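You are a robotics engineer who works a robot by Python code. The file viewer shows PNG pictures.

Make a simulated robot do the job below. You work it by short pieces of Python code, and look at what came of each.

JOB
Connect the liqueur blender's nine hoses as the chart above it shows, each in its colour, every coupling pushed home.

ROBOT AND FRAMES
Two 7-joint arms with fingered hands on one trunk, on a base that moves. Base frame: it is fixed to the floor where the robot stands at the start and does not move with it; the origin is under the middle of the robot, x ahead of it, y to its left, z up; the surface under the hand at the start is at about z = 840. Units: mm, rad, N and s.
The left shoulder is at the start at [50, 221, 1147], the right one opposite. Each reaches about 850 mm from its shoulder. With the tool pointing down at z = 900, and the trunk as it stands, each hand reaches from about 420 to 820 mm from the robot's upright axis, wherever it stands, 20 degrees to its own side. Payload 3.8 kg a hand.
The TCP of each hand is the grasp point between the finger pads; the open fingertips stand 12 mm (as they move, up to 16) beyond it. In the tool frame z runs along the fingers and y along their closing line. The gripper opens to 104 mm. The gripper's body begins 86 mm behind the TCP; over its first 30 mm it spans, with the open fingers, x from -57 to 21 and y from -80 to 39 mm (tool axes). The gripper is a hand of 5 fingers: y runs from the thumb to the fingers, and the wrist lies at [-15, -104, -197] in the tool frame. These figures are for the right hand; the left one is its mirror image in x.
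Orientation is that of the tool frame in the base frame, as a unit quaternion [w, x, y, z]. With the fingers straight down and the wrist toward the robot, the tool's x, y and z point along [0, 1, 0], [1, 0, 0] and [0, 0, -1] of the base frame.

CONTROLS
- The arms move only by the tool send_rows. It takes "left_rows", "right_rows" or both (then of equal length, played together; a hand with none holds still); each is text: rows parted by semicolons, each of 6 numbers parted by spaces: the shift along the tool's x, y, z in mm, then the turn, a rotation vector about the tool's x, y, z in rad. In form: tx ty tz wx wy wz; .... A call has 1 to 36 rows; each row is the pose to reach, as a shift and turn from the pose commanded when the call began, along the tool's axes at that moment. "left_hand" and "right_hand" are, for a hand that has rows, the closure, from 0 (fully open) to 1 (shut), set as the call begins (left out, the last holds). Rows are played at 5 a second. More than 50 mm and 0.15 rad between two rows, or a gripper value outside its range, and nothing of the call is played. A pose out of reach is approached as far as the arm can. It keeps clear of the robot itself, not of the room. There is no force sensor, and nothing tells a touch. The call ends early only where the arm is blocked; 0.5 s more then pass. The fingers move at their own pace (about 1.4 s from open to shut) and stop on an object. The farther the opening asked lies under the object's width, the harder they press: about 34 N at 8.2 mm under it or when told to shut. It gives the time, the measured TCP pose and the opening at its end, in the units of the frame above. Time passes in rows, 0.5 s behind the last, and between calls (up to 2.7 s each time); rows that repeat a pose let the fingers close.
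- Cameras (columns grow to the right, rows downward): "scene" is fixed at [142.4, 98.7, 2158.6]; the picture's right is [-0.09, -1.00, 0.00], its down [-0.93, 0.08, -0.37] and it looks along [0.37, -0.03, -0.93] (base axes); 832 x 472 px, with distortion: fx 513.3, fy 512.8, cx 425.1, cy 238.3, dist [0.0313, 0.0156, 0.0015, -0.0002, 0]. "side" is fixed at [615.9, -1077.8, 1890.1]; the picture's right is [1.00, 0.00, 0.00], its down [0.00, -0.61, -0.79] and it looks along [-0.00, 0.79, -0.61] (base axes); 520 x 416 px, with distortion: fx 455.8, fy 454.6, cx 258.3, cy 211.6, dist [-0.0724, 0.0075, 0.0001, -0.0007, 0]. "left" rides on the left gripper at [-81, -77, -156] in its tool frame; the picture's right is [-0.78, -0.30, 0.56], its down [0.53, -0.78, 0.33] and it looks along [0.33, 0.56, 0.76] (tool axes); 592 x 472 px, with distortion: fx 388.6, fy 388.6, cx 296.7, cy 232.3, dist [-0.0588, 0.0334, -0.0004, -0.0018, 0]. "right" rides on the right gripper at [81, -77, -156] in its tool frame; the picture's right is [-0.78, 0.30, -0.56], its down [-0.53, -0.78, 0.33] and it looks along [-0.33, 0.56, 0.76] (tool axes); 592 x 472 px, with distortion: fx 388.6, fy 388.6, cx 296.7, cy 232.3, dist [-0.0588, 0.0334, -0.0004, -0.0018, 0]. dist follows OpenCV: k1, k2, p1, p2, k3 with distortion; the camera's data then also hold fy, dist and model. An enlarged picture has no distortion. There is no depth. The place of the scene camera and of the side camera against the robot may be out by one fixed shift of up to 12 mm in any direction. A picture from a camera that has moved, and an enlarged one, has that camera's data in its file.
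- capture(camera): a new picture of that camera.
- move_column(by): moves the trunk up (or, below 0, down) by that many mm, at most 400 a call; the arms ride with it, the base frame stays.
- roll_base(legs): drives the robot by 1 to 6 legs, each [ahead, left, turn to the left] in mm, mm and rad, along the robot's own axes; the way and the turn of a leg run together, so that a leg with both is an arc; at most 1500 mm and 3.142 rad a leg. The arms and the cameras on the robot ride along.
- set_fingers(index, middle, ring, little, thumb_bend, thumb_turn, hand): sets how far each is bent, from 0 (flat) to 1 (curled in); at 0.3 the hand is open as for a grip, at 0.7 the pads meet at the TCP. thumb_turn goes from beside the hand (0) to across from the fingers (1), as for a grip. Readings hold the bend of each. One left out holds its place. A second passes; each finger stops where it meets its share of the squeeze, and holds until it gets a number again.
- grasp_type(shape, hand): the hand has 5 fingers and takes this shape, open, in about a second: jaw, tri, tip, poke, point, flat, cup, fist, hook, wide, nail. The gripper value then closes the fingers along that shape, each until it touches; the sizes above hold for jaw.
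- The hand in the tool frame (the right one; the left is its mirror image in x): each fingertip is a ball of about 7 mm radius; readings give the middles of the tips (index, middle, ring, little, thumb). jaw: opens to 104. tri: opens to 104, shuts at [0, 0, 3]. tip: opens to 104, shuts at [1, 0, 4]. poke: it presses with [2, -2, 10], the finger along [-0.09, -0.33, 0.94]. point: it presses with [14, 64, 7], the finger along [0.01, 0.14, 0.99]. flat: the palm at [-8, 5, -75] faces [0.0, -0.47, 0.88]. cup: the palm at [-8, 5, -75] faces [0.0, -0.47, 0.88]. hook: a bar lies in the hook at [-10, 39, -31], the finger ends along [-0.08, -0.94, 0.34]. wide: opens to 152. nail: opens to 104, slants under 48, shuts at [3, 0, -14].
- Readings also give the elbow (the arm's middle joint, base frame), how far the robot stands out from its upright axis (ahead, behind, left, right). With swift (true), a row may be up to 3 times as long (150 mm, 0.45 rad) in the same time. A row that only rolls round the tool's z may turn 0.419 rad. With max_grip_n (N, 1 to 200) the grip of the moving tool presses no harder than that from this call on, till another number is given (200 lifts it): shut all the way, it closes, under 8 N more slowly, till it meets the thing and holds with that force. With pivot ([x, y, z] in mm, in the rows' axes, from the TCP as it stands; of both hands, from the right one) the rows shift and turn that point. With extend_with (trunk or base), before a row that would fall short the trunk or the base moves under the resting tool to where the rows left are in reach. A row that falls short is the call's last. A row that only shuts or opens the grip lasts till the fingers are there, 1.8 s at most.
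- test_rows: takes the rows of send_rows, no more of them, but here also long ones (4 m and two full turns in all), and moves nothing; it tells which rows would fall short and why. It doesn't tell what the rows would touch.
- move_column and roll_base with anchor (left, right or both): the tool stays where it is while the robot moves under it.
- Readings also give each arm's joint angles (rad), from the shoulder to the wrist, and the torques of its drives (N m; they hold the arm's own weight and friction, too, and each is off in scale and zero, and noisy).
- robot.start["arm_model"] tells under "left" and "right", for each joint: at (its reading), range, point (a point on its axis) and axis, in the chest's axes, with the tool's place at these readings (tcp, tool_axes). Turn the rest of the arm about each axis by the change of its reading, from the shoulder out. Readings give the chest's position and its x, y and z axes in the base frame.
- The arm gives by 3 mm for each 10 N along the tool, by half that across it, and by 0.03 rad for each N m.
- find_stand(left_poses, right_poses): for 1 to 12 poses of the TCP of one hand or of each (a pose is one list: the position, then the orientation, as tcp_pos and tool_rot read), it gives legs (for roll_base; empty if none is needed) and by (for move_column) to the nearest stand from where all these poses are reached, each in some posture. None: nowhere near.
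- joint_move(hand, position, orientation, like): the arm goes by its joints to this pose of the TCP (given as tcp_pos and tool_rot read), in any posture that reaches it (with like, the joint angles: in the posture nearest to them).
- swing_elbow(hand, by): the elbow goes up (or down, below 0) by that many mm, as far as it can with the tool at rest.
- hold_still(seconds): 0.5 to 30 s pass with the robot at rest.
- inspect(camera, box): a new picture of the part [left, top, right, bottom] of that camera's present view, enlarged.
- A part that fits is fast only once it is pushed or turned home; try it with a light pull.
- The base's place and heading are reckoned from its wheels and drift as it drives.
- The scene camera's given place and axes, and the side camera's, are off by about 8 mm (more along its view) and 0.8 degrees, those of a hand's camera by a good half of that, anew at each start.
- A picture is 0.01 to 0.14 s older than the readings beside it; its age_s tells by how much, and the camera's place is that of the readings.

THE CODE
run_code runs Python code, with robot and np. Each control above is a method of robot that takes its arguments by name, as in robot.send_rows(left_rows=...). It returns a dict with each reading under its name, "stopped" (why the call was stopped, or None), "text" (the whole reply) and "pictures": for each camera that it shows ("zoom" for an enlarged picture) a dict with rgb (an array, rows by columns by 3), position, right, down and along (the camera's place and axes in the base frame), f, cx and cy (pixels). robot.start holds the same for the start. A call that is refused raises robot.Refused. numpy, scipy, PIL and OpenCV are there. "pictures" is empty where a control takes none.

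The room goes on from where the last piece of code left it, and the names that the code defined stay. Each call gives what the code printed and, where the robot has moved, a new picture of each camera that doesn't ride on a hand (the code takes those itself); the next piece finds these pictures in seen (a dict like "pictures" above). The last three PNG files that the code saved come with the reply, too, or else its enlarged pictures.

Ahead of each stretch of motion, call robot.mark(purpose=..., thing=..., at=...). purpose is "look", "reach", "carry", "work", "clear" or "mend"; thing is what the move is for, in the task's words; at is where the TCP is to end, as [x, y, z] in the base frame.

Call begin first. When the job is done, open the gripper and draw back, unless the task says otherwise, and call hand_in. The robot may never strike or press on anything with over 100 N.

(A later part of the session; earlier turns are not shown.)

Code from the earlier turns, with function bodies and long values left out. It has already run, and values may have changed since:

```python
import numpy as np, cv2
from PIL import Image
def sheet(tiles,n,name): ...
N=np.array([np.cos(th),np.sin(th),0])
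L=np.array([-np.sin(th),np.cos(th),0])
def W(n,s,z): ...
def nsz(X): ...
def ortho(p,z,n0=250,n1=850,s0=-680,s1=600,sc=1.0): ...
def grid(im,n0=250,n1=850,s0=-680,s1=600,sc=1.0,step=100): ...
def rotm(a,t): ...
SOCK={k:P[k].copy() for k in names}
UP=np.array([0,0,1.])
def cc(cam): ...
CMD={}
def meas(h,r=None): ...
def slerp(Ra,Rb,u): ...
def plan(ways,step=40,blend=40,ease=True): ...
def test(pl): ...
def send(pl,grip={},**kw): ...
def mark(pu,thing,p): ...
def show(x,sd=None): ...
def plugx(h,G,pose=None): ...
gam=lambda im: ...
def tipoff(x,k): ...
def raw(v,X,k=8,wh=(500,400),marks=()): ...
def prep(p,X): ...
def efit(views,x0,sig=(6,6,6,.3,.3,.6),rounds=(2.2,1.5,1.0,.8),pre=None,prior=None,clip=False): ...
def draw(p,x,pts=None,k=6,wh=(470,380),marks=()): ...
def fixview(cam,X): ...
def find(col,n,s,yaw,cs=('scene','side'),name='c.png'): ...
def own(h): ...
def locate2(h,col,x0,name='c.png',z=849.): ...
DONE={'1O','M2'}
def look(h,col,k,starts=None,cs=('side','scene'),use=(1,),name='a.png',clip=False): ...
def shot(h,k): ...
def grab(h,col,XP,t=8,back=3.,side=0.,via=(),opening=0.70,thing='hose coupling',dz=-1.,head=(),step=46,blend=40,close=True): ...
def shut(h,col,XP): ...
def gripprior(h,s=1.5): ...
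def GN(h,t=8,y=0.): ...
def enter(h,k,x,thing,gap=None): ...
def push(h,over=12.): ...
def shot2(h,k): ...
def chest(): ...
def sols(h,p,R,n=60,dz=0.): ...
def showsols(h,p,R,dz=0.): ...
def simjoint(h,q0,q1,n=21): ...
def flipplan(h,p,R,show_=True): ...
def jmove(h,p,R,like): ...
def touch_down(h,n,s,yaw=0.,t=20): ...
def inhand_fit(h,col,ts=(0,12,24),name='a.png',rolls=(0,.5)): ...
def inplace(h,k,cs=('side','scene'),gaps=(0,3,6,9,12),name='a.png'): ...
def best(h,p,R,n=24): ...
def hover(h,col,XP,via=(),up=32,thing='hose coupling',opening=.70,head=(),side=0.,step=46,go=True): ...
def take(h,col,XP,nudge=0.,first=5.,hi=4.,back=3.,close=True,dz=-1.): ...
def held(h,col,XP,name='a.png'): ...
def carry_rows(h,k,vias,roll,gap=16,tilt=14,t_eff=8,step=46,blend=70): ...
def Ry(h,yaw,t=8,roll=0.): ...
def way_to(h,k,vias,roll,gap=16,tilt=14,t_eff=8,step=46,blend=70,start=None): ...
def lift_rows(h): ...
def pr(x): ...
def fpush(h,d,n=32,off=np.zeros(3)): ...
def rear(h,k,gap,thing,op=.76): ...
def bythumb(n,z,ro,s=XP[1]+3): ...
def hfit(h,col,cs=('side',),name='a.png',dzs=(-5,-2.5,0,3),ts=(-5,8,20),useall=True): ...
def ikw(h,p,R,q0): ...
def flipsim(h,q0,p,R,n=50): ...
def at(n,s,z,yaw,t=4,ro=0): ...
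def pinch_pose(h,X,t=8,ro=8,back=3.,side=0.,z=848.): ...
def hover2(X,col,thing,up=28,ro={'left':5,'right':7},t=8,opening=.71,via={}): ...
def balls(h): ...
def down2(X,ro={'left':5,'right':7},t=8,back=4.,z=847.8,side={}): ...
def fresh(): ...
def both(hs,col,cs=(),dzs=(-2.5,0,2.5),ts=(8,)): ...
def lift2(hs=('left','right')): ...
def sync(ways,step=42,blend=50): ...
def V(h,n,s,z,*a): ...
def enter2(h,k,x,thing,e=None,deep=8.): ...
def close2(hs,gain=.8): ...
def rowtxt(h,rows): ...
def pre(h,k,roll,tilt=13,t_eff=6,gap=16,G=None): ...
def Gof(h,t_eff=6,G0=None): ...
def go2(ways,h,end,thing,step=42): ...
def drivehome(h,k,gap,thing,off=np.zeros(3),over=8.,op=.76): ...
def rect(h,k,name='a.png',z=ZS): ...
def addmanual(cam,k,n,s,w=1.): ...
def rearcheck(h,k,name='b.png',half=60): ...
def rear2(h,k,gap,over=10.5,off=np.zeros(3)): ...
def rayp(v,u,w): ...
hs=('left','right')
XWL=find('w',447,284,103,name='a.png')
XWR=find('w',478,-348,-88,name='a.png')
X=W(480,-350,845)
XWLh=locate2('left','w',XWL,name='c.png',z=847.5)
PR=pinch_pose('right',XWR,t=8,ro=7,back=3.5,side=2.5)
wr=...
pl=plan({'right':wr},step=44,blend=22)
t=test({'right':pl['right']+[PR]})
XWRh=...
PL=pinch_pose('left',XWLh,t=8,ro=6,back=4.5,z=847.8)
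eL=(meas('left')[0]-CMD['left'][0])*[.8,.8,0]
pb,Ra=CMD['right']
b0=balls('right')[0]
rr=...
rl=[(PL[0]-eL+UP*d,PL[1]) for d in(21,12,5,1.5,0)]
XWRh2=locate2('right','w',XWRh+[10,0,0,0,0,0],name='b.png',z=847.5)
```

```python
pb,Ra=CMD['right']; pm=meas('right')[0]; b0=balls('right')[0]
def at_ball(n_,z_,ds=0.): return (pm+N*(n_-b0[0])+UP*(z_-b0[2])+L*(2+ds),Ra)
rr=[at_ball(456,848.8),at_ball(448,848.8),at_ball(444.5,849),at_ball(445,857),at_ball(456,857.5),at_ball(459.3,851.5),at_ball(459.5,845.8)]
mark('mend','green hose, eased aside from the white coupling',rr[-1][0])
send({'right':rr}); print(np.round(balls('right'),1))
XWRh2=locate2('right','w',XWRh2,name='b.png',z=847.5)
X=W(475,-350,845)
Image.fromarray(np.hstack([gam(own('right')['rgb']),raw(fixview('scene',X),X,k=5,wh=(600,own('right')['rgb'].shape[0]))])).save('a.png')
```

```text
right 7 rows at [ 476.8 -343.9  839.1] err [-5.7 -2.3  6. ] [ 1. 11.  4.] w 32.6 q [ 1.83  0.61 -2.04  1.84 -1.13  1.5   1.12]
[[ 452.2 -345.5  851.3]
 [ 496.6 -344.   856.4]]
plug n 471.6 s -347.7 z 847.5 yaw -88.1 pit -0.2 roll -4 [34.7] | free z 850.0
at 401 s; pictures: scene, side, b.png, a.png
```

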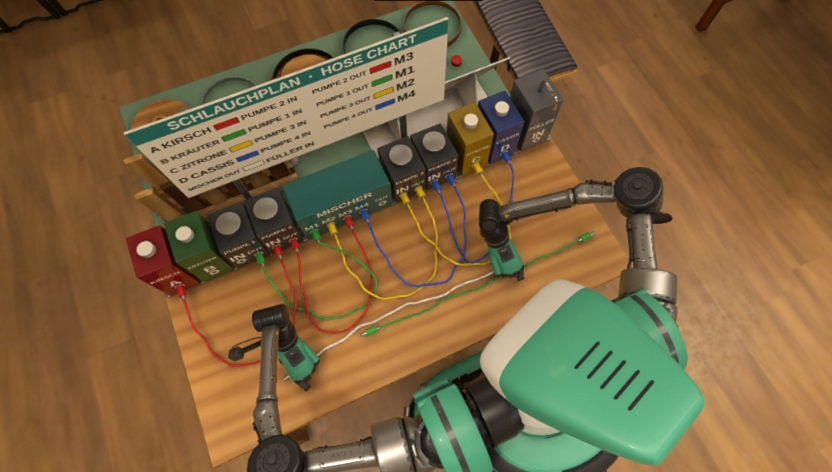

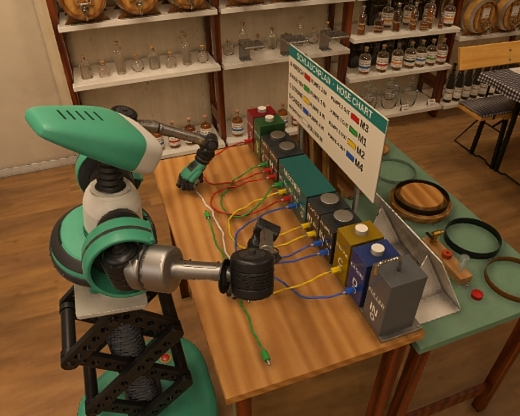

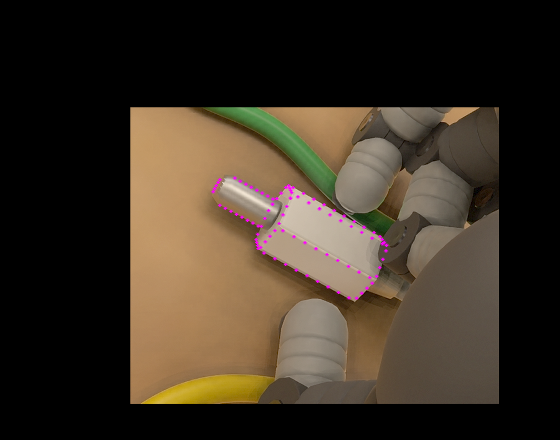

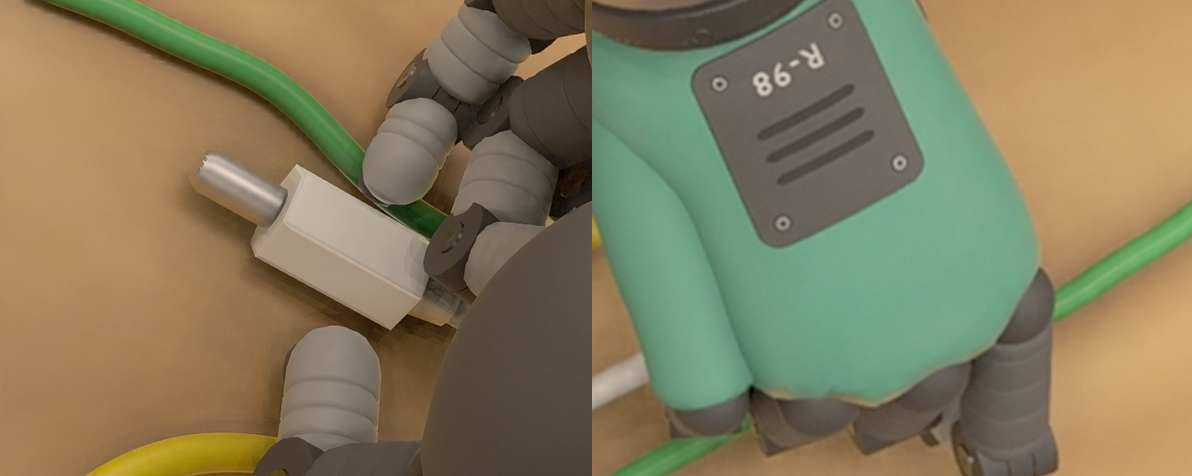

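```python
P0=pinch_pose('right',XWRh,t=8,ro=7,back=3.,z=847.8); m0=nsz(P0[0]+P0[1]@np.array([2.5,-1.,-14.2])); print(m0)
rr=[(P0[0]+N*(n_-m0[0])+UP*(z_-m0[2])+L*2.2,P0[1]) for n_,z_ in[(473.5,860.5),(476,858.5),(483.5,857.5),(490,857),(490.5,852.5),(490,848)]]
mark('mend','white hose, right coupling',rr[-1][0])
send({'right':rr},{'right':.79}); print(np.round(balls('right'),1))
XWRh2=locate2('right','w',XWRh+[11,0,0,0.05,0,0],name='b.png',z=847.5)
Image.fromarray(gam(own('right')['rgb'])).save('a.png')
```

```text
[ 471.99  -344.669  847.8  ]
right 6 rows at [ 489.  -345.1  837.2] err [-1.8 -3.1  3.6] [-0.  3.  2.] w 22.5 q [ 1.83  0.6  -2.04  1.8  -1.13  1.51  1.09]
[[ 469.8 -347.1  849.7]
 [ 505.8 -345.3  854.2]]
plug n 484.2 s -346.8 z 847.5 yaw -83.4 pit -0.2 roll -3 [38.4] | free z 849.5
at 402 s; pictures: scene, side, b.png, a.png
```

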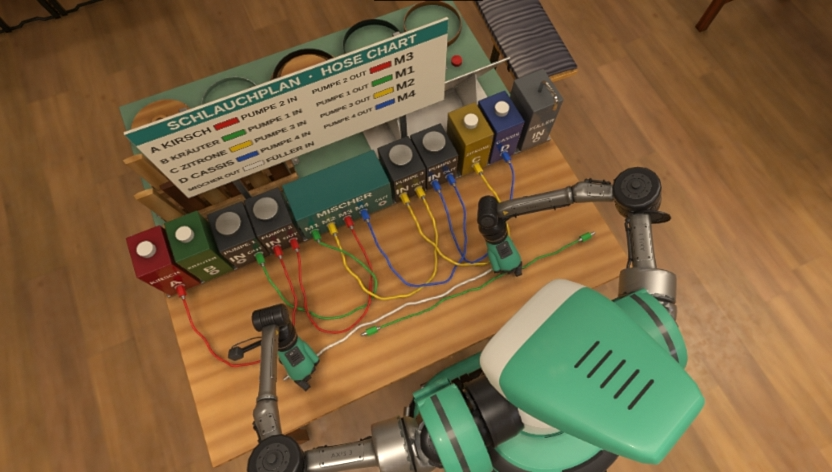

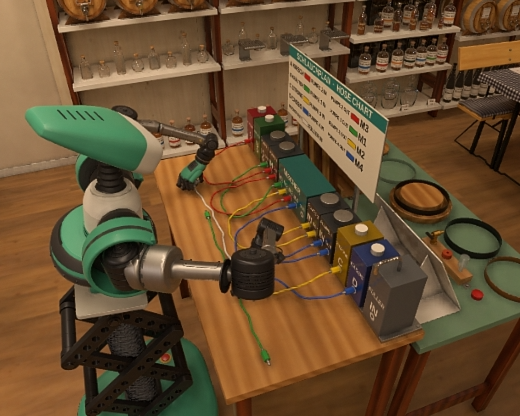

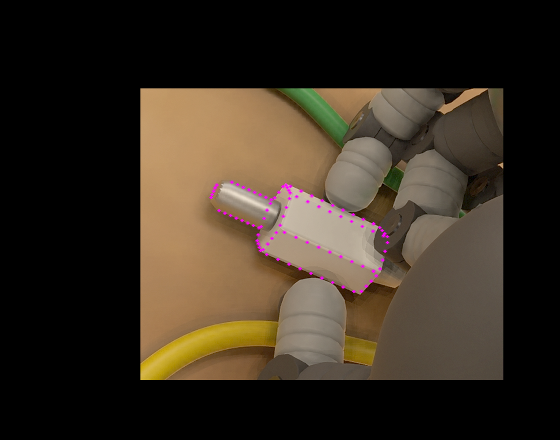

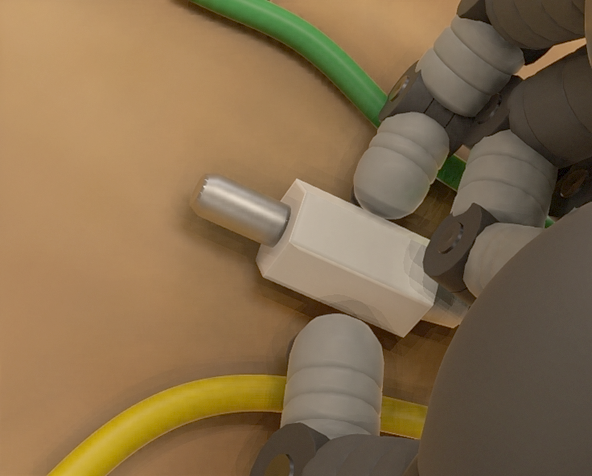

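```python
Xr=XWRh2.copy(); Xr[3]=np.radians(-86)
P1=pinch_pose('right',Xr,t=8,ro=3.5,back=3.,z=847.6,side=5.); P1=(P1[0]+L*2.2,P1[1]); print(nsz(P1[0]-CMD['right'][0]).round(1))
e=meas('left')[0]-PL[0]; e[2]=max(0,balls('left')[0][2]-846.6)+.3; pL=(CMD['left'][0]-np.clip(e*.8,-2.5,2.5),CMD['left'][1])
mark('reach','white hose, both couplings',P1[0])
r=send({'left':[pL]*5,'right':[P1]*5},{h:1.0 for h in hs},max_grip_n=5)
for h in hs: print(h,np.round(balls(h),1))
Image.fromarray(np.hstack([gam(own(h)['rgb']) for h in hs])).save('a.png')
```

```text
[-1.9  1.2 -0.4]
left 5 rows at [451.3 278.2 833.4] err [-0.7 -0.9  0.7] [-2.  1.  5.] w 14.3 q [ 1.93  1.41 -2.15  1.68 -1.43  1.74  0.51]
right 5 rows at [ 485.9 -343.5  835.2] err [-3.  -2.7  2. ] [4. 6. 3.] w 15.8 q [ 1.8   0.57 -2.03  1.75 -1.1   1.56  1.04]
left [[435.1 275.2 846.8]
 [463.4 282.1 849.9]]
right [[ 470.3 -345.9  848.6]
 [ 499.8 -343.7  851.7]]
at 404 s; pictures: scene, side, a.png
```

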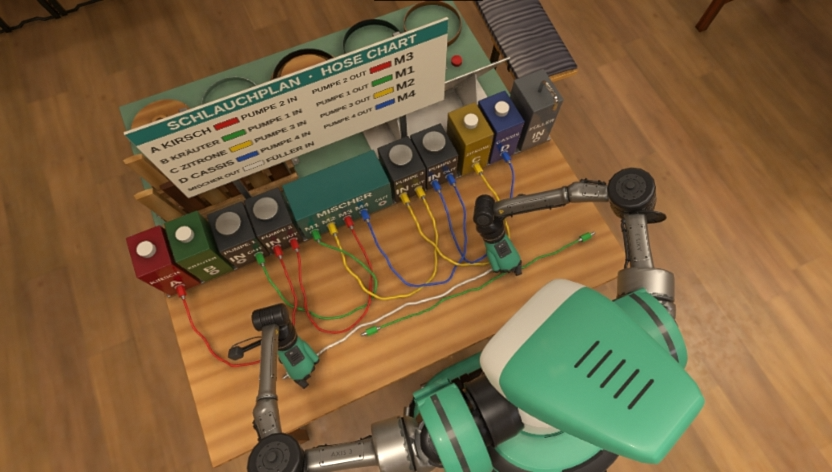

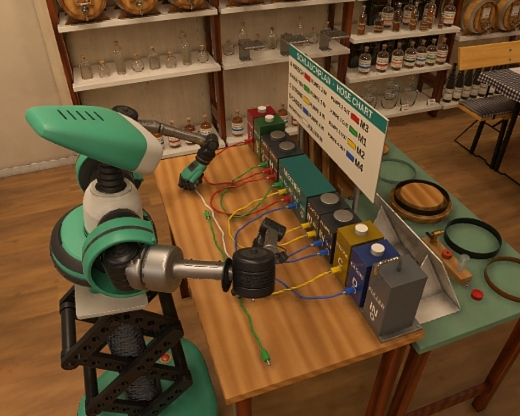

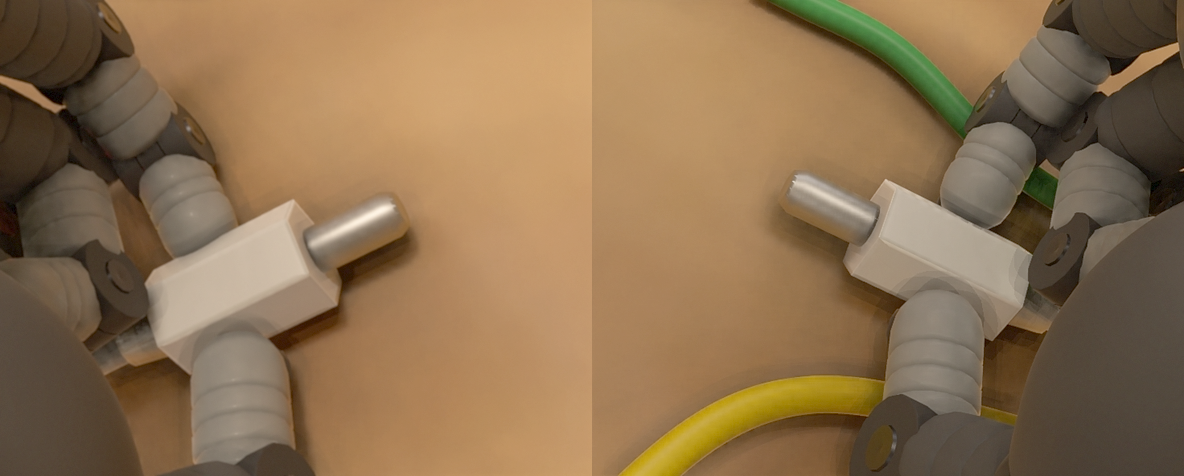

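```python
mark('carry','white hose',CMD['left'][0]+UP*18)
pl={h:[(CMD[h][0]+UP*d+L*(-1 if h=='left' else 1)*d*.35,CMD[h][1]) for d in(0,1.5,5,11,19)] for h in hs}
send(pl); HX=both(hs,'w')
```

```text
left 5 rows at [452.1 270.4 849.7] err [ 0.  -2.1 -2. ] [-4. -1.  3.] w 13.5 q [ 1.96  1.44 -2.13  1.72 -1.43  1.8   0.54]
right 5 rows at [ 488.9 -336.3  851.6] err [ 0.1 -2.2 -0.6] [ 4. -2.  2.] w 13.8 q [ 1.83  0.57 -2.01  1.77 -1.08  1.58  1.06]
left balls [435.  268.4 861.7] [462.3 274.  866. ]
[46.] n 451.0 s 275.6 z 865.7 yaw 102.1 pit 1.9 roll -50 [ -7.5  -1.7 -15.1] [-0.99 -0.01  0.1 ]
[45.3] n 451.1 s 275.7 z 865.9 yaw 102.2 pit 2.0 roll 10 [ -7.6  -1.8 -15.2] [-0.99 -0.01  0.1 ]
[45.2] n 451.0 s 275.6 z 865.7 yaw 102.2 pit 1.7 roll 10 [ -7.4  -1.7 -15. ] [-0.99 -0.01  0.11]
right balls [ 475.4 -337.9  865.1] [ 503.2 -337.4  868.1]
[45.1] n 488.2 s -341.6 z 861.9 yaw -86.1 pit 1.8 roll 2 [ 6.6  0.4 -9.5] [0.99 0.   0.1 ]
[39.8] n 488.9 s -342.0 z 863.2 yaw -88.1 pit -2.4 roll 3 [  7.3  -0.3 -10.7] [0.98 0.04 0.17]
[39.7] n 488.8 s -342.0 z 863.1 yaw -87.9 pit -1.8 roll 63 [  7.2  -0.2 -10.6] [0.99 0.04 0.16]
at 405 s; pictures: scene, side, c.png
```

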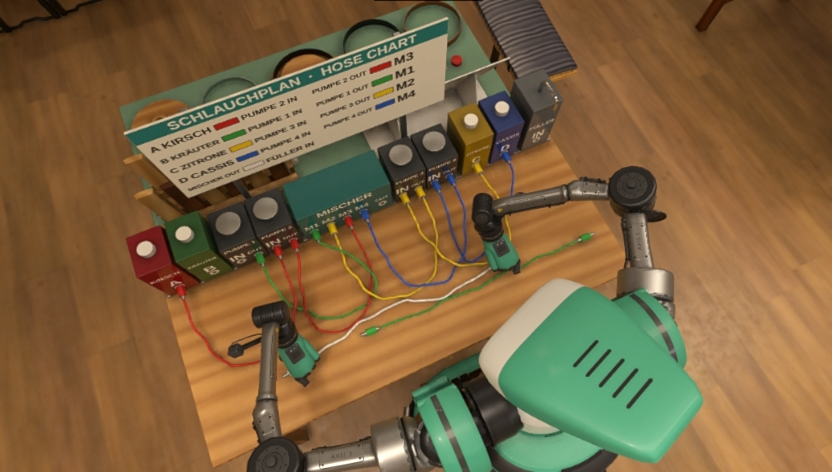

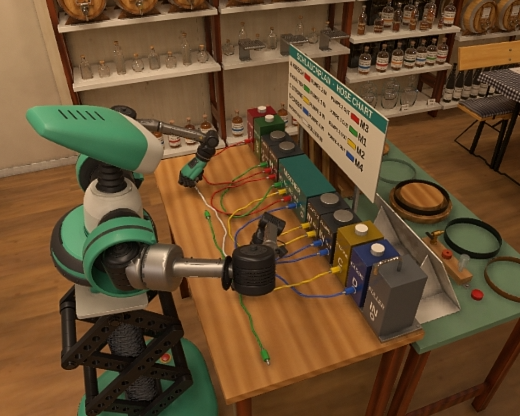

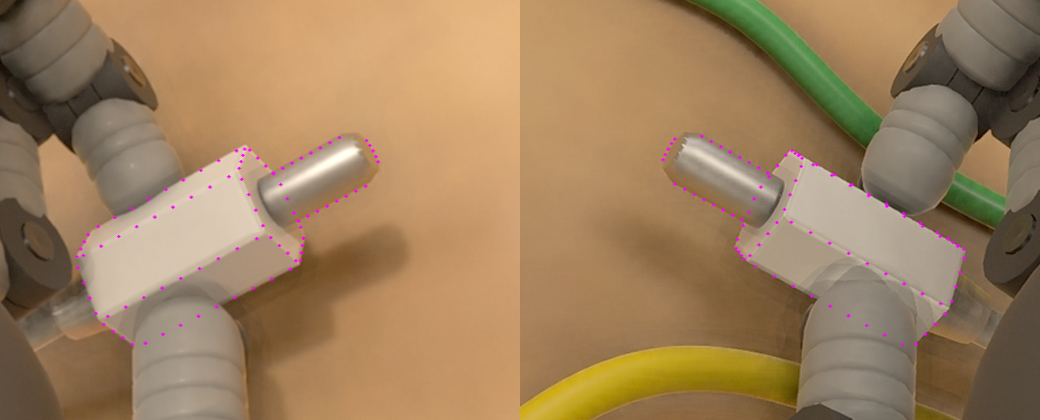

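```python
Xn=np.array([493,-392,847.5,np.radians(-86),0,0]); P1=pinch_pose('right',Xn,t=8,ro=6,back=3.5,z=847.0)
pr,Rr=CMD['right']; pl_,Rl=CMD['left']; dL=-L*50+N*3
rr=[(pr+(P1[0]+UP*14-pr)*u,slerp(Rr,P1[1],u)) for u in(.3,.75,1.)]+[(P1[0]+UP*5,P1[1]),(P1[0],P1[1])]
rl=[(pl_+dL*u,Rl) for u in(.3,.75,1,1,1)]
mark('mend','white hose, right coupling seated deeper in the pinch',P1[0])
send({'left':rl,'right':rr}); print(np.round(balls('right'),1))
HX['right']=hfit('right','w',cs=('side',),name='a.png',dzs=(-2.5,0,2.5),ts=(8,))
```

```text
left 5 rows at [456.3 219.6 851.9] err [ 1.2 -2.9  0.2] [-4. -1.  3.] w 13.5 q [ 1.93  1.38 -2.1   1.82 -1.37  1.77  0.69]
right 5 rows at [ 493.2 -390.4  835.9] err [-0.  -2.4  3.3] [-5.  2.  2.] w 15.2 q [ 1.86  0.71 -2.08  1.83 -1.17  1.56  0.99]
[[ 478.8 -391.8  851.1]
 [ 506.9 -390.1  853.9]]
[40.2 20.6] n 493.1 s -394.8 z 848.9 yaw -86.5 pit -1.6 roll -1 [  6.3  -0.9 -12.2] [0.99 0.01 0.17]
[37.2 14.3] n 492.7 s -393.7 z 847.7 yaw -90.5 pit -11.9 roll 59 [  5.   -0.5 -11.2] [0.94 0.1  0.34]
[39.3 11.9] n 492.5 s -393.6 z 847.2 yaw -89.9 pit -10.7 roll -1 [  4.7  -0.2 -10.8] [0.94 0.09 0.32]
at 407 s; pictures: scene, side, a.png
```

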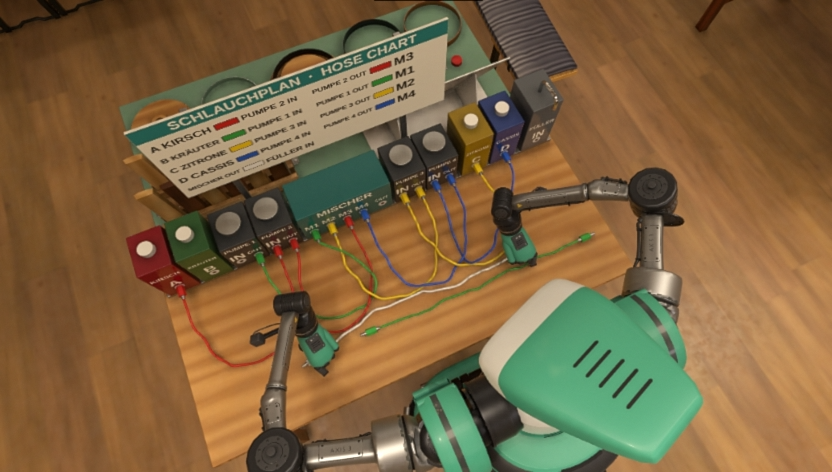

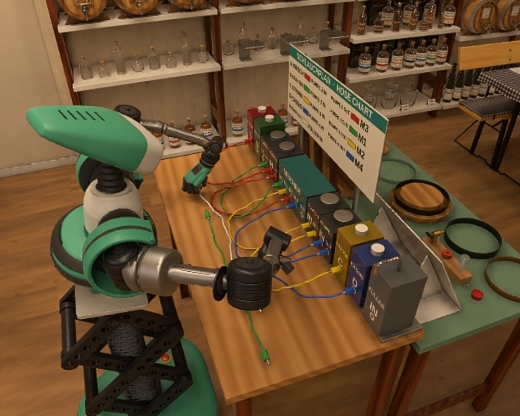

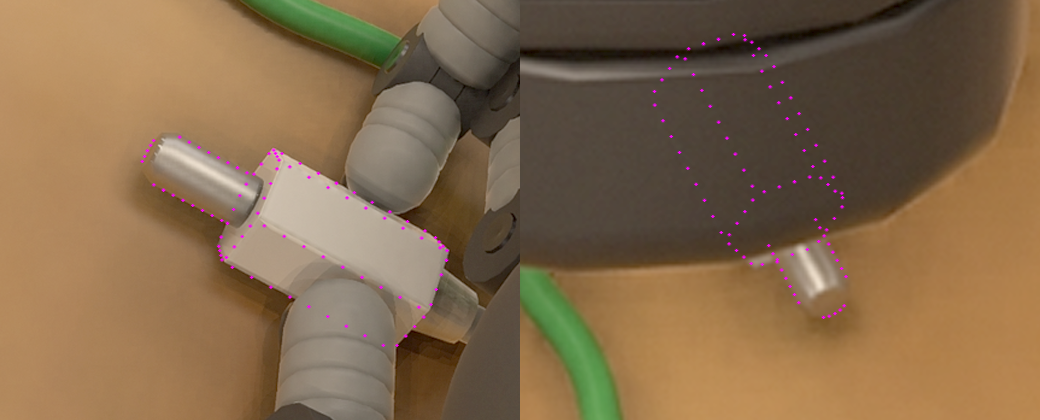

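```python
P1=(P1[0]+L*1.5,P1[1])
send({'right':[P1,(P1[0]-UP*.3,P1[1])]},{'right':.785},max_grip_n=10); print(np.round(balls('right'),1))
Image.fromarray(gam(own('right')['rgb'])).save('a.png')
XWRh2=locate2('right','w',Xn,name='b.png',z=847.5)
```

```text
right 2 rows at [ 494.4 -389.5  834.3] err [ 1.1 -3.   2. ] [-4.  5.  5.] w 20.9 q [ 1.85  0.7  -2.08  1.82 -1.17  1.56  0.99]
[[ 477.2 -392.1  848. ]
 [ 513.6 -388.   851. ]]
plug n 493.5 s -397.9 z 847.5 yaw -84.7 pit -0.7 roll -3 [43.5] | free z 848.7
at 407 s; pictures: scene, side, a.png, b.png
```

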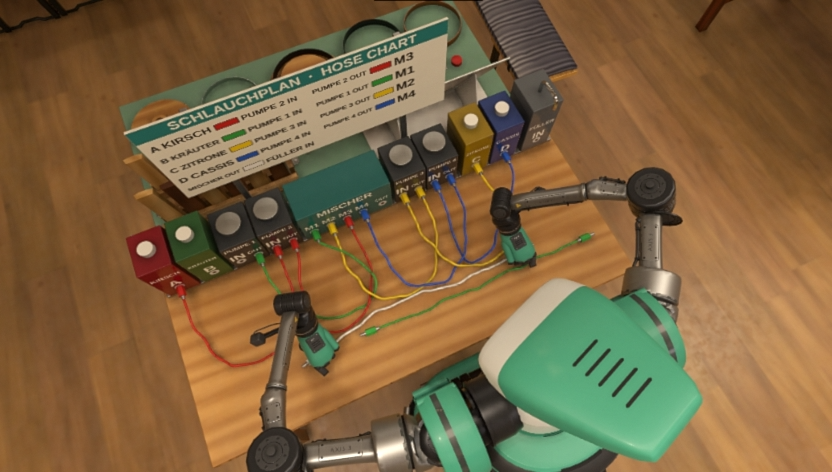

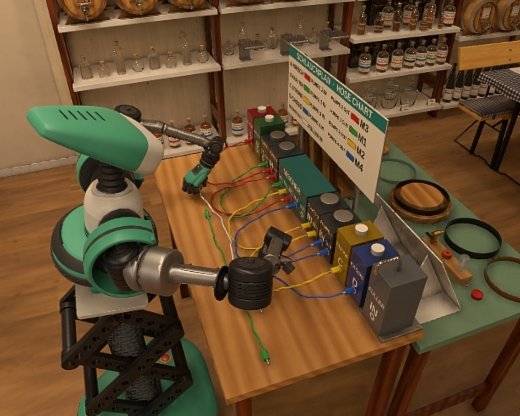

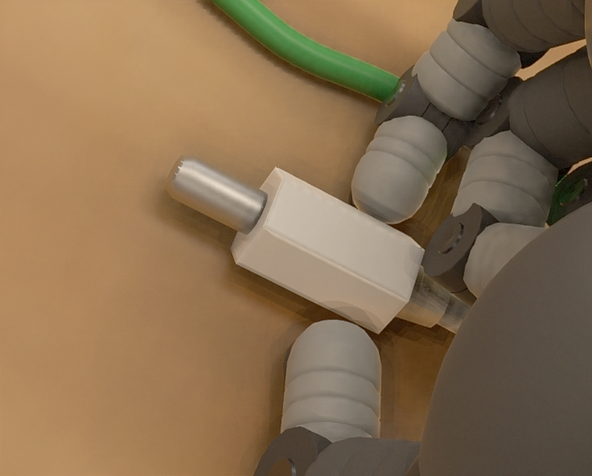

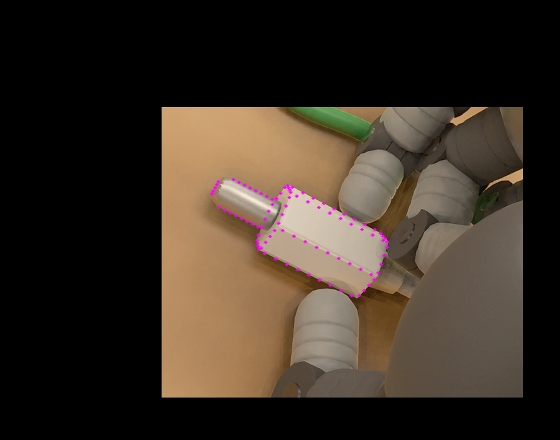

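```python
pb,Ra=CMD['right']; p1=pb-L*4.3-UP*.8-N*.8
r=send({'right':[(p1,Ra)]*4},{'right':1.0},max_grip_n=5); print(np.round(balls('right'),1))
if r['right_width']<16.2:
    mark('carry','white hose',p1+UP*18)
    send({'right':[(p1+UP*d+L*d*.2,Ra) for d in(1,4,10,19)]})
    HX['right']=hfit('right','w',cs=('side',),name='a.png',dzs=(-2.5,0,2.5),ts=(8,))
else: Image.fromarray(gam(own('right')['rgb'])).save('a.png')
```

```text
right 4 rows at [ 490.8 -390.7  834.8] err [-1.6  0.   3.3] [-4.  8. -1.] w 14.4 q [ 1.85  0.71 -2.08  1.83 -1.17  1.55  0.99]
[[ 476.5 -392.5  848.6]
 [ 504.3 -390.6  852. ]]
right 4 rows at [ 491.3 -389.8  849. ] err [-1.2 -2.9 -1.5] [-6.  1. -1.] w 13.4 q [ 1.88  0.72 -2.06  1.85 -1.15  1.58  1.  ]
[33.4  5.8] n 490.6 s -398.3 z 865.8 yaw -90.1 pit -10.5 roll -10 [ 10.8  -0.4 -15.4] [0.94 0.09 0.31]
[33.   4.7] n 490.4 s -398.2 z 865.5 yaw -90.5 pit -11.6 roll -11 [ 10.6  -0.3 -15.2] [0.94 0.1  0.33]
[29.1  5.6] n 490.4 s -398.2 z 865.5 yaw -90.8 pit -12.2 roll 50 [ 10.6  -0.3 -15.2] [0.93 0.1  0.34]
at 410 s; pictures: scene, side, a.png
```

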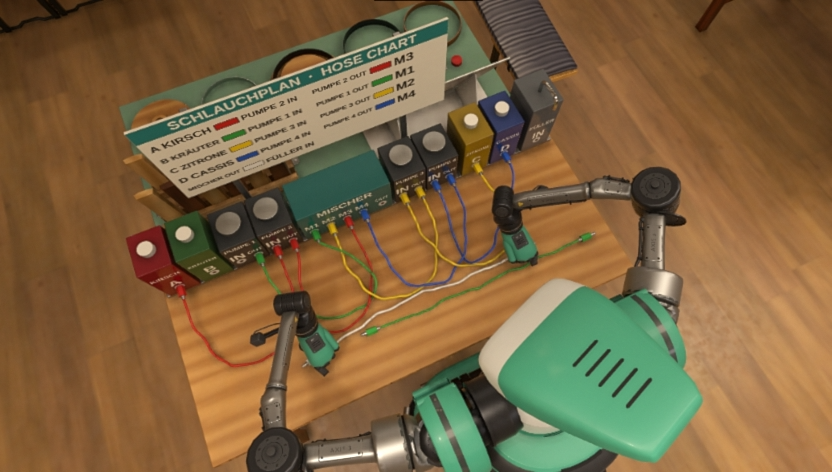

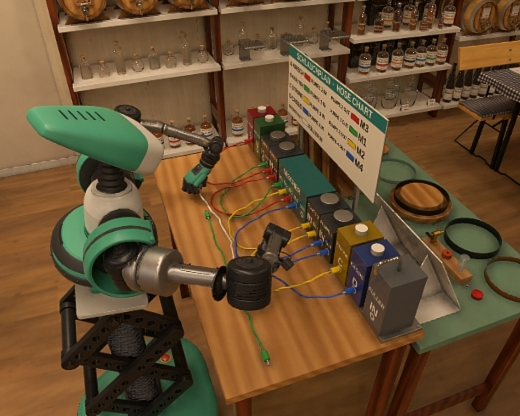

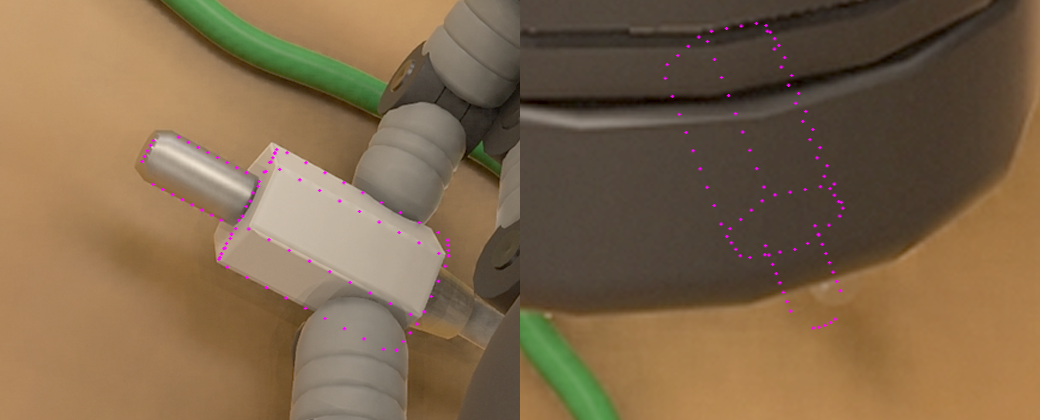

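```python
p,R,e=pre('left','MO',8,tilt=11,G=Gof('left',4))
Y=rotm(UP,np.radians(-5)); tipw=SOCK['MO']-N*16; p=tipw+Y@(p-tipw); R=Y@R; e=(tipw+Y@(e[0]-tipw),Y@e[1])
ways={'left':[V('left',478,196,925,98,8,6),V('left',565,85,960,68,9,7),V('left',650,-40,945,24,11,8),(p-N*34+UP*12,R),(p,R)],
      'right':[V('right',508,-404,925,-86,8,6),V('right',560,-505,960,-75,8,6),V('right',590,-560,940,-62,9,5),V('right',595,-560,905,-57,10,5),V('right',598,-555,893,-55,10,5)]}
for a,b in zip(ways['left'],ways['right']): print(round(np.linalg.norm(a[0]-b[0])))
ok=go2(ways,'left',e,'white hose to MISCHER OUT')
if ok:
    x,g,vs=look('left','w','MO',starts=[plugx('left',Gof('left',t)) for t in(-8,2,12)],use=(1,2)); rect('left','MO','b.png')
```

```text
601
590
523
473
474
left 20 rows at [714.5 -99.3 869.6] err [ 0.3 -3.5  0.2] [-2. -1.  1.] w 11.9 q [ 1.84  0.28 -2.04  1.38 -1.83  1.48 -0.45]
right 20 rows at [ 598.2 -556.9  891.1] err [ 0.2 -1.9 -1.9] [3. 0. 4.] w 13.0 q [ 1.94  0.88 -2.08  1.59 -1.54  1.81  0.1 ]
rings [None, array([0., 0.]), array([-0.2,  0. ])]
76.2 n 718.9 s -97.7 z 882.7 yaw -3.9 pit 21.4 roll 16 [34.3 28.5 13.5] tip [-16.7  -4.1   4.2]
45.4 n 717.9 s -98.4 z 879.8 yaw 3.4 pit 7.6 roll 2 [24.9 13.7  6.8] tip [-16.   -1.1  -5.8]
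45.3 n 715.1 s -100.1 z 886.6 yaw 3.5 pit 2.5 roll 12 [24.8 12.7  7.8] tip [-18.5  -2.7  -1.6]
in hand [ -7.5   0.2 -11.7] [-0.99 -0.01 -0.11]
-95.54844480030049 763.5252278619395
at 414 s; pictures: scene, side, a.png, b.png
```

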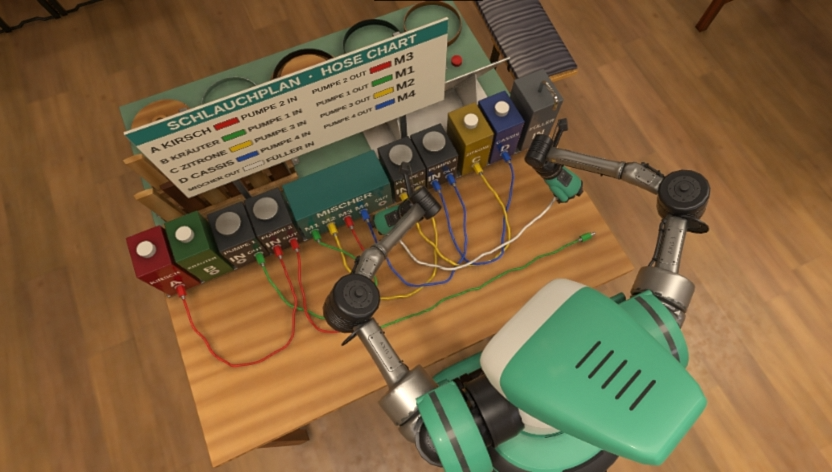

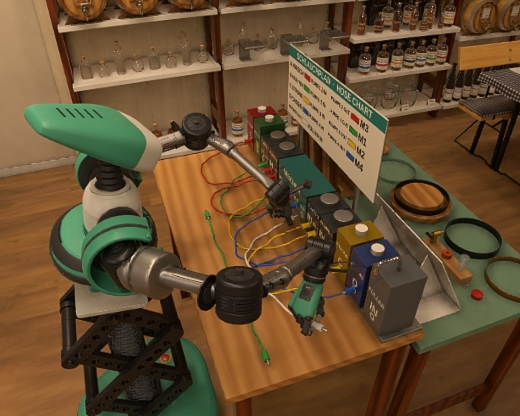

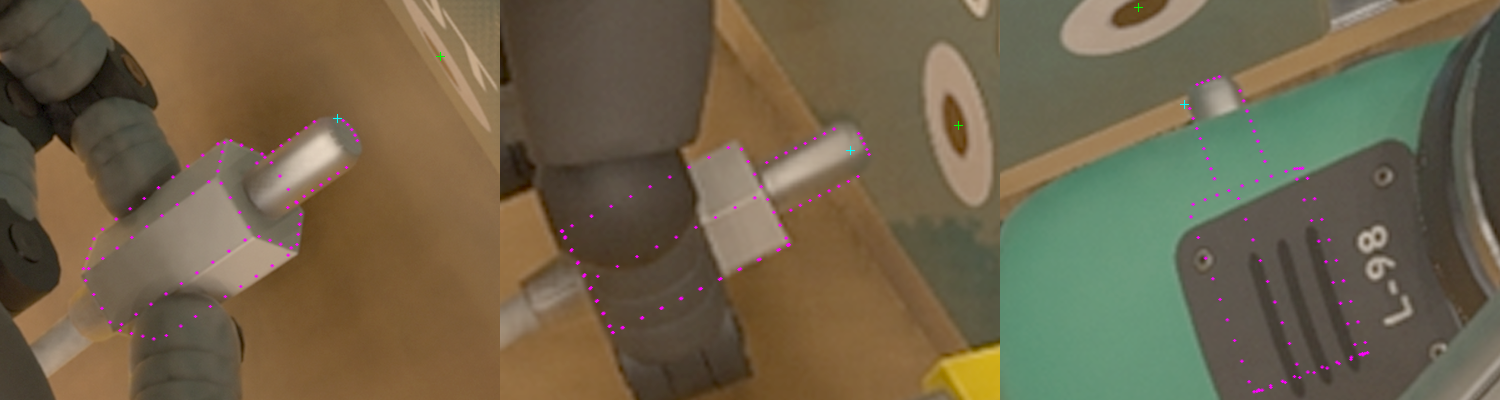

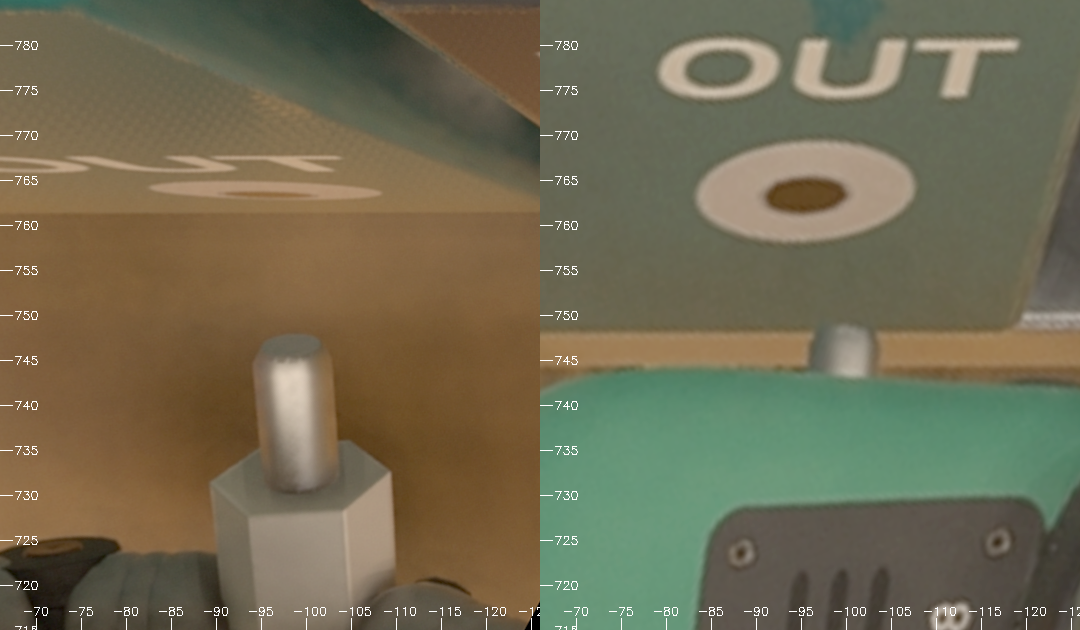

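```python
pb,Ra=CMD['left']; p1=pb+N*12.5+L*4.3-UP*4.6
mark('work','white hose into MISCHER OUT',p1)
send({'left':[(pb+N*6+L*3-UP*3,Ra),(p1,Ra)]})
x,g,vs=look('left','w','MO',starts=[plugx('left',g),plugx('left',Gof('left',0))],use=(1,2)); rect('left','MO','b.png')
```

```text
left 2 rows at [725.1 -96.6 866.2] err [-1.6 -5.2  1.4] [ 2. -3.  2.] w 11.8 q [ 1.83  0.27 -2.05  1.33 -1.83  1.47 -0.48]
rings [None, array([ 0.1, -0. ]), array([-0.2, -0. ])]
43.3 n 723.7 s -95.3 z 879.4 yaw -4.1 pit 24.1 roll 14 [23.2  7.5 12.7] tip [-12.5  -1.7   2.2]
37.5 n 723.2 s -97.1 z 882.8 yaw 4.4 pit 4.6 roll 10 [19.4  9.1  9. ] tip [-10.5   0.8  -4.3]
34.3 n 720.8 s -93.3 z 875.9 yaw -10.1 pit 11.9 roll -8 [12.3 13.1  8.9] tip [-13.8  -2.9  -7.5]
in hand [ -1.9  -0.7 -13.2] [-0.99 -0.02 -0.15]
-95.54844480030049 763.5252278619395
at 415 s; pictures: scene, side, a.png, b.png
```

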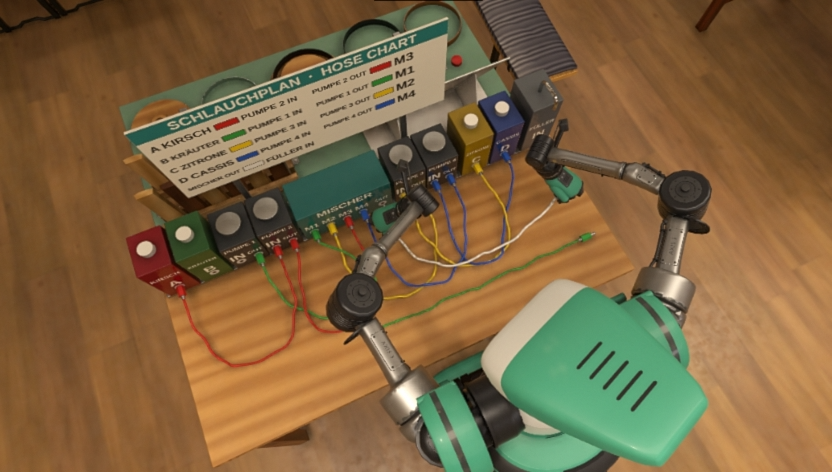

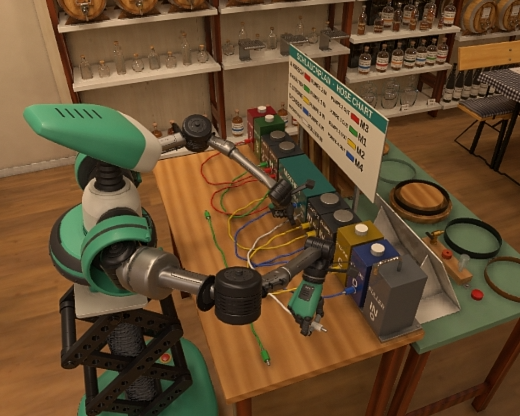

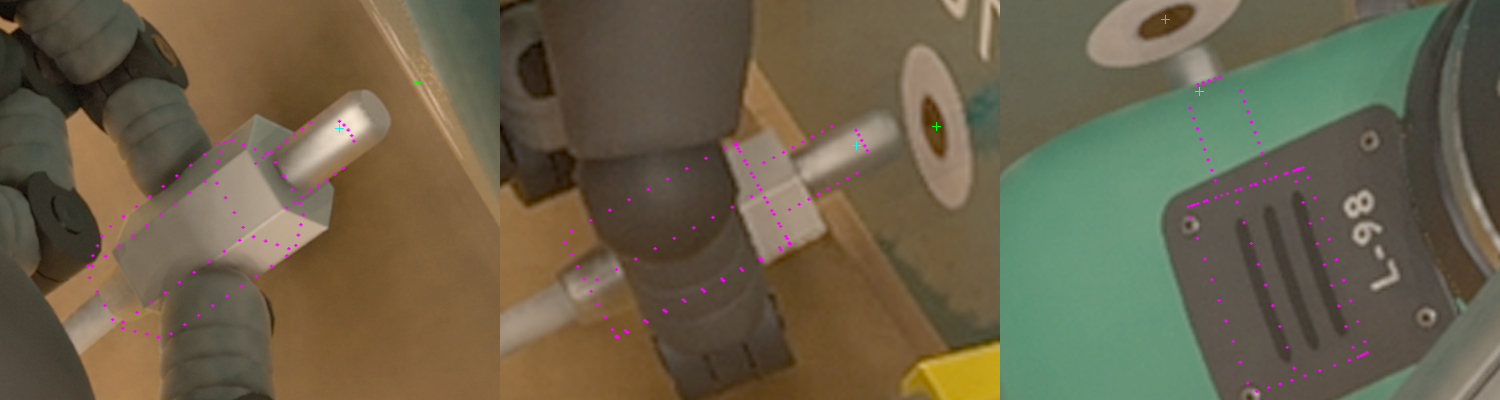

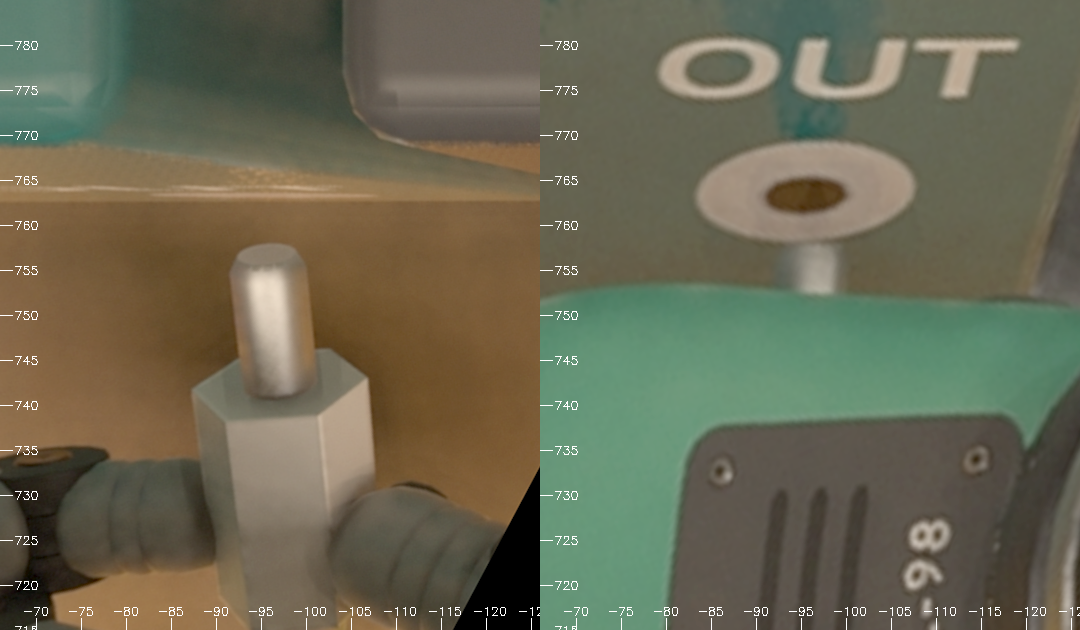

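```python
def refit(vs,x0,k,name='a.png',use=(0,1,2)):
    out=[]
    for dp in(-.08,0,.08):
        for dr in(-.15,0,.15):
            xx,sd,s_,_=efit([vs[i] for i in use],np.array(x0)+[0,0,0,0,dp,dr],sig=(2,2,2,.1,.1,.2),rounds=(2,1.5,1,.8)); out.append((sum(s_),xx,s_))
    out.sort(key=lambda o:-o[0])
    for o in out[:3]: print(show(o[1]),np.round(o[2],1),'tip',tipoff(o[1],k).round(1))
    xx=out[0][1]; mk=[(SOCK[k],(0,255,0)),(SOCK[k]+N*min(0,tipoff(xx,k)[0]),(0,255,255))]
    sheet([draw(v,xx,k=8,wh=(560,460),marks=mk) for v in vs],len(vs),name); return xx
x=refit(vs,[729.3,-95,879.5,np.radians(-3.5),np.radians(22),np.radians(16)],'MO')
```

```text
n 729.1 s -95.2 z 880.6 yaw -2.3 pit 21.1 roll 14 [35.6 34.8  5.9] tip [-6.5 -0.7  1.9]
n 729.0 s -95.2 z 880.6 yaw -2.7 pit 20.8 roll 14 [37.4 33.4  4.9] tip [-6.5 -1.   1.8]
n 729.1 s -95.1 z 880.4 yaw -2.7 pit 20.9 roll 13 [37.  33.   2.5] tip [-6.5 -0.9  1.6]
at 415 s; pictures: a.png
```

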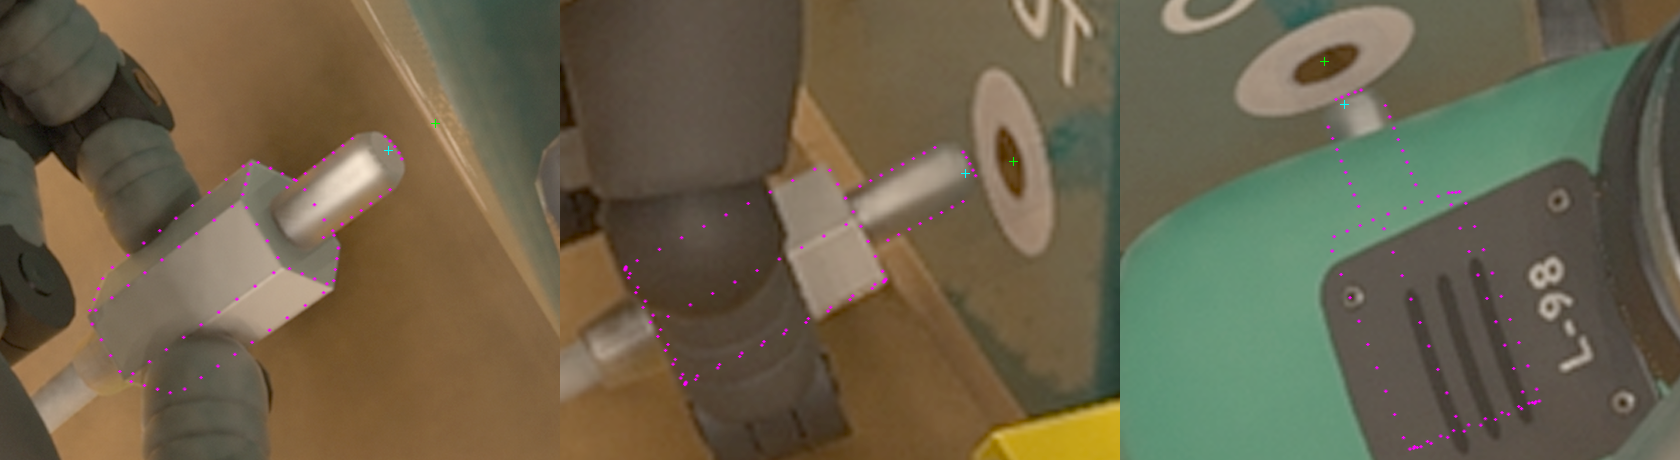

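```python
r=enter2('left','MO',x,'white hose into MISCHER OUT',e=(-6.5,-.5,2.3),deep=7.5)
x,g=inplace('left','MO',gaps=(6,9,12,15)); rearcheck('left','MO')
```

```text
left 6 rows at [737.7 -96.4 874.2] err [-0.8 -4.2  0.2] [ 2. -3.  2.] w 10.5 q [ 1.83  0.25 -2.04  1.27 -1.82  1.47 -0.52]
[[-2.1, 11.6, -13.2], [7.9, -3.3, -57.1], [25.8, -5.5, -63.4], [37.3, -5.7, -68.5], [-1.6, -14.9, -14.7]] [16.75, 0.99, 5.97, -1.63, -1.19, 0.01, 0.27]
MO gap 12.3 n 736.6 s -95.5 z 889.3 yaw -0.0 pit 5.8 roll 12 [23.4]
MO gap 15.6 n 733.3 s -95.7 z 889.3 yaw 2.7 pit -2.5 roll 11 [21.6]
MO gap 12.5 n 736.5 s -95.5 z 889.2 yaw 0.3 pit 4.6 roll 12 [21.4]
in hand [ -2.8  -1.3 -14.8] [-0.98  0.1   0.15]
at 417 s; pictures: scene, side, a.png, b.png
```

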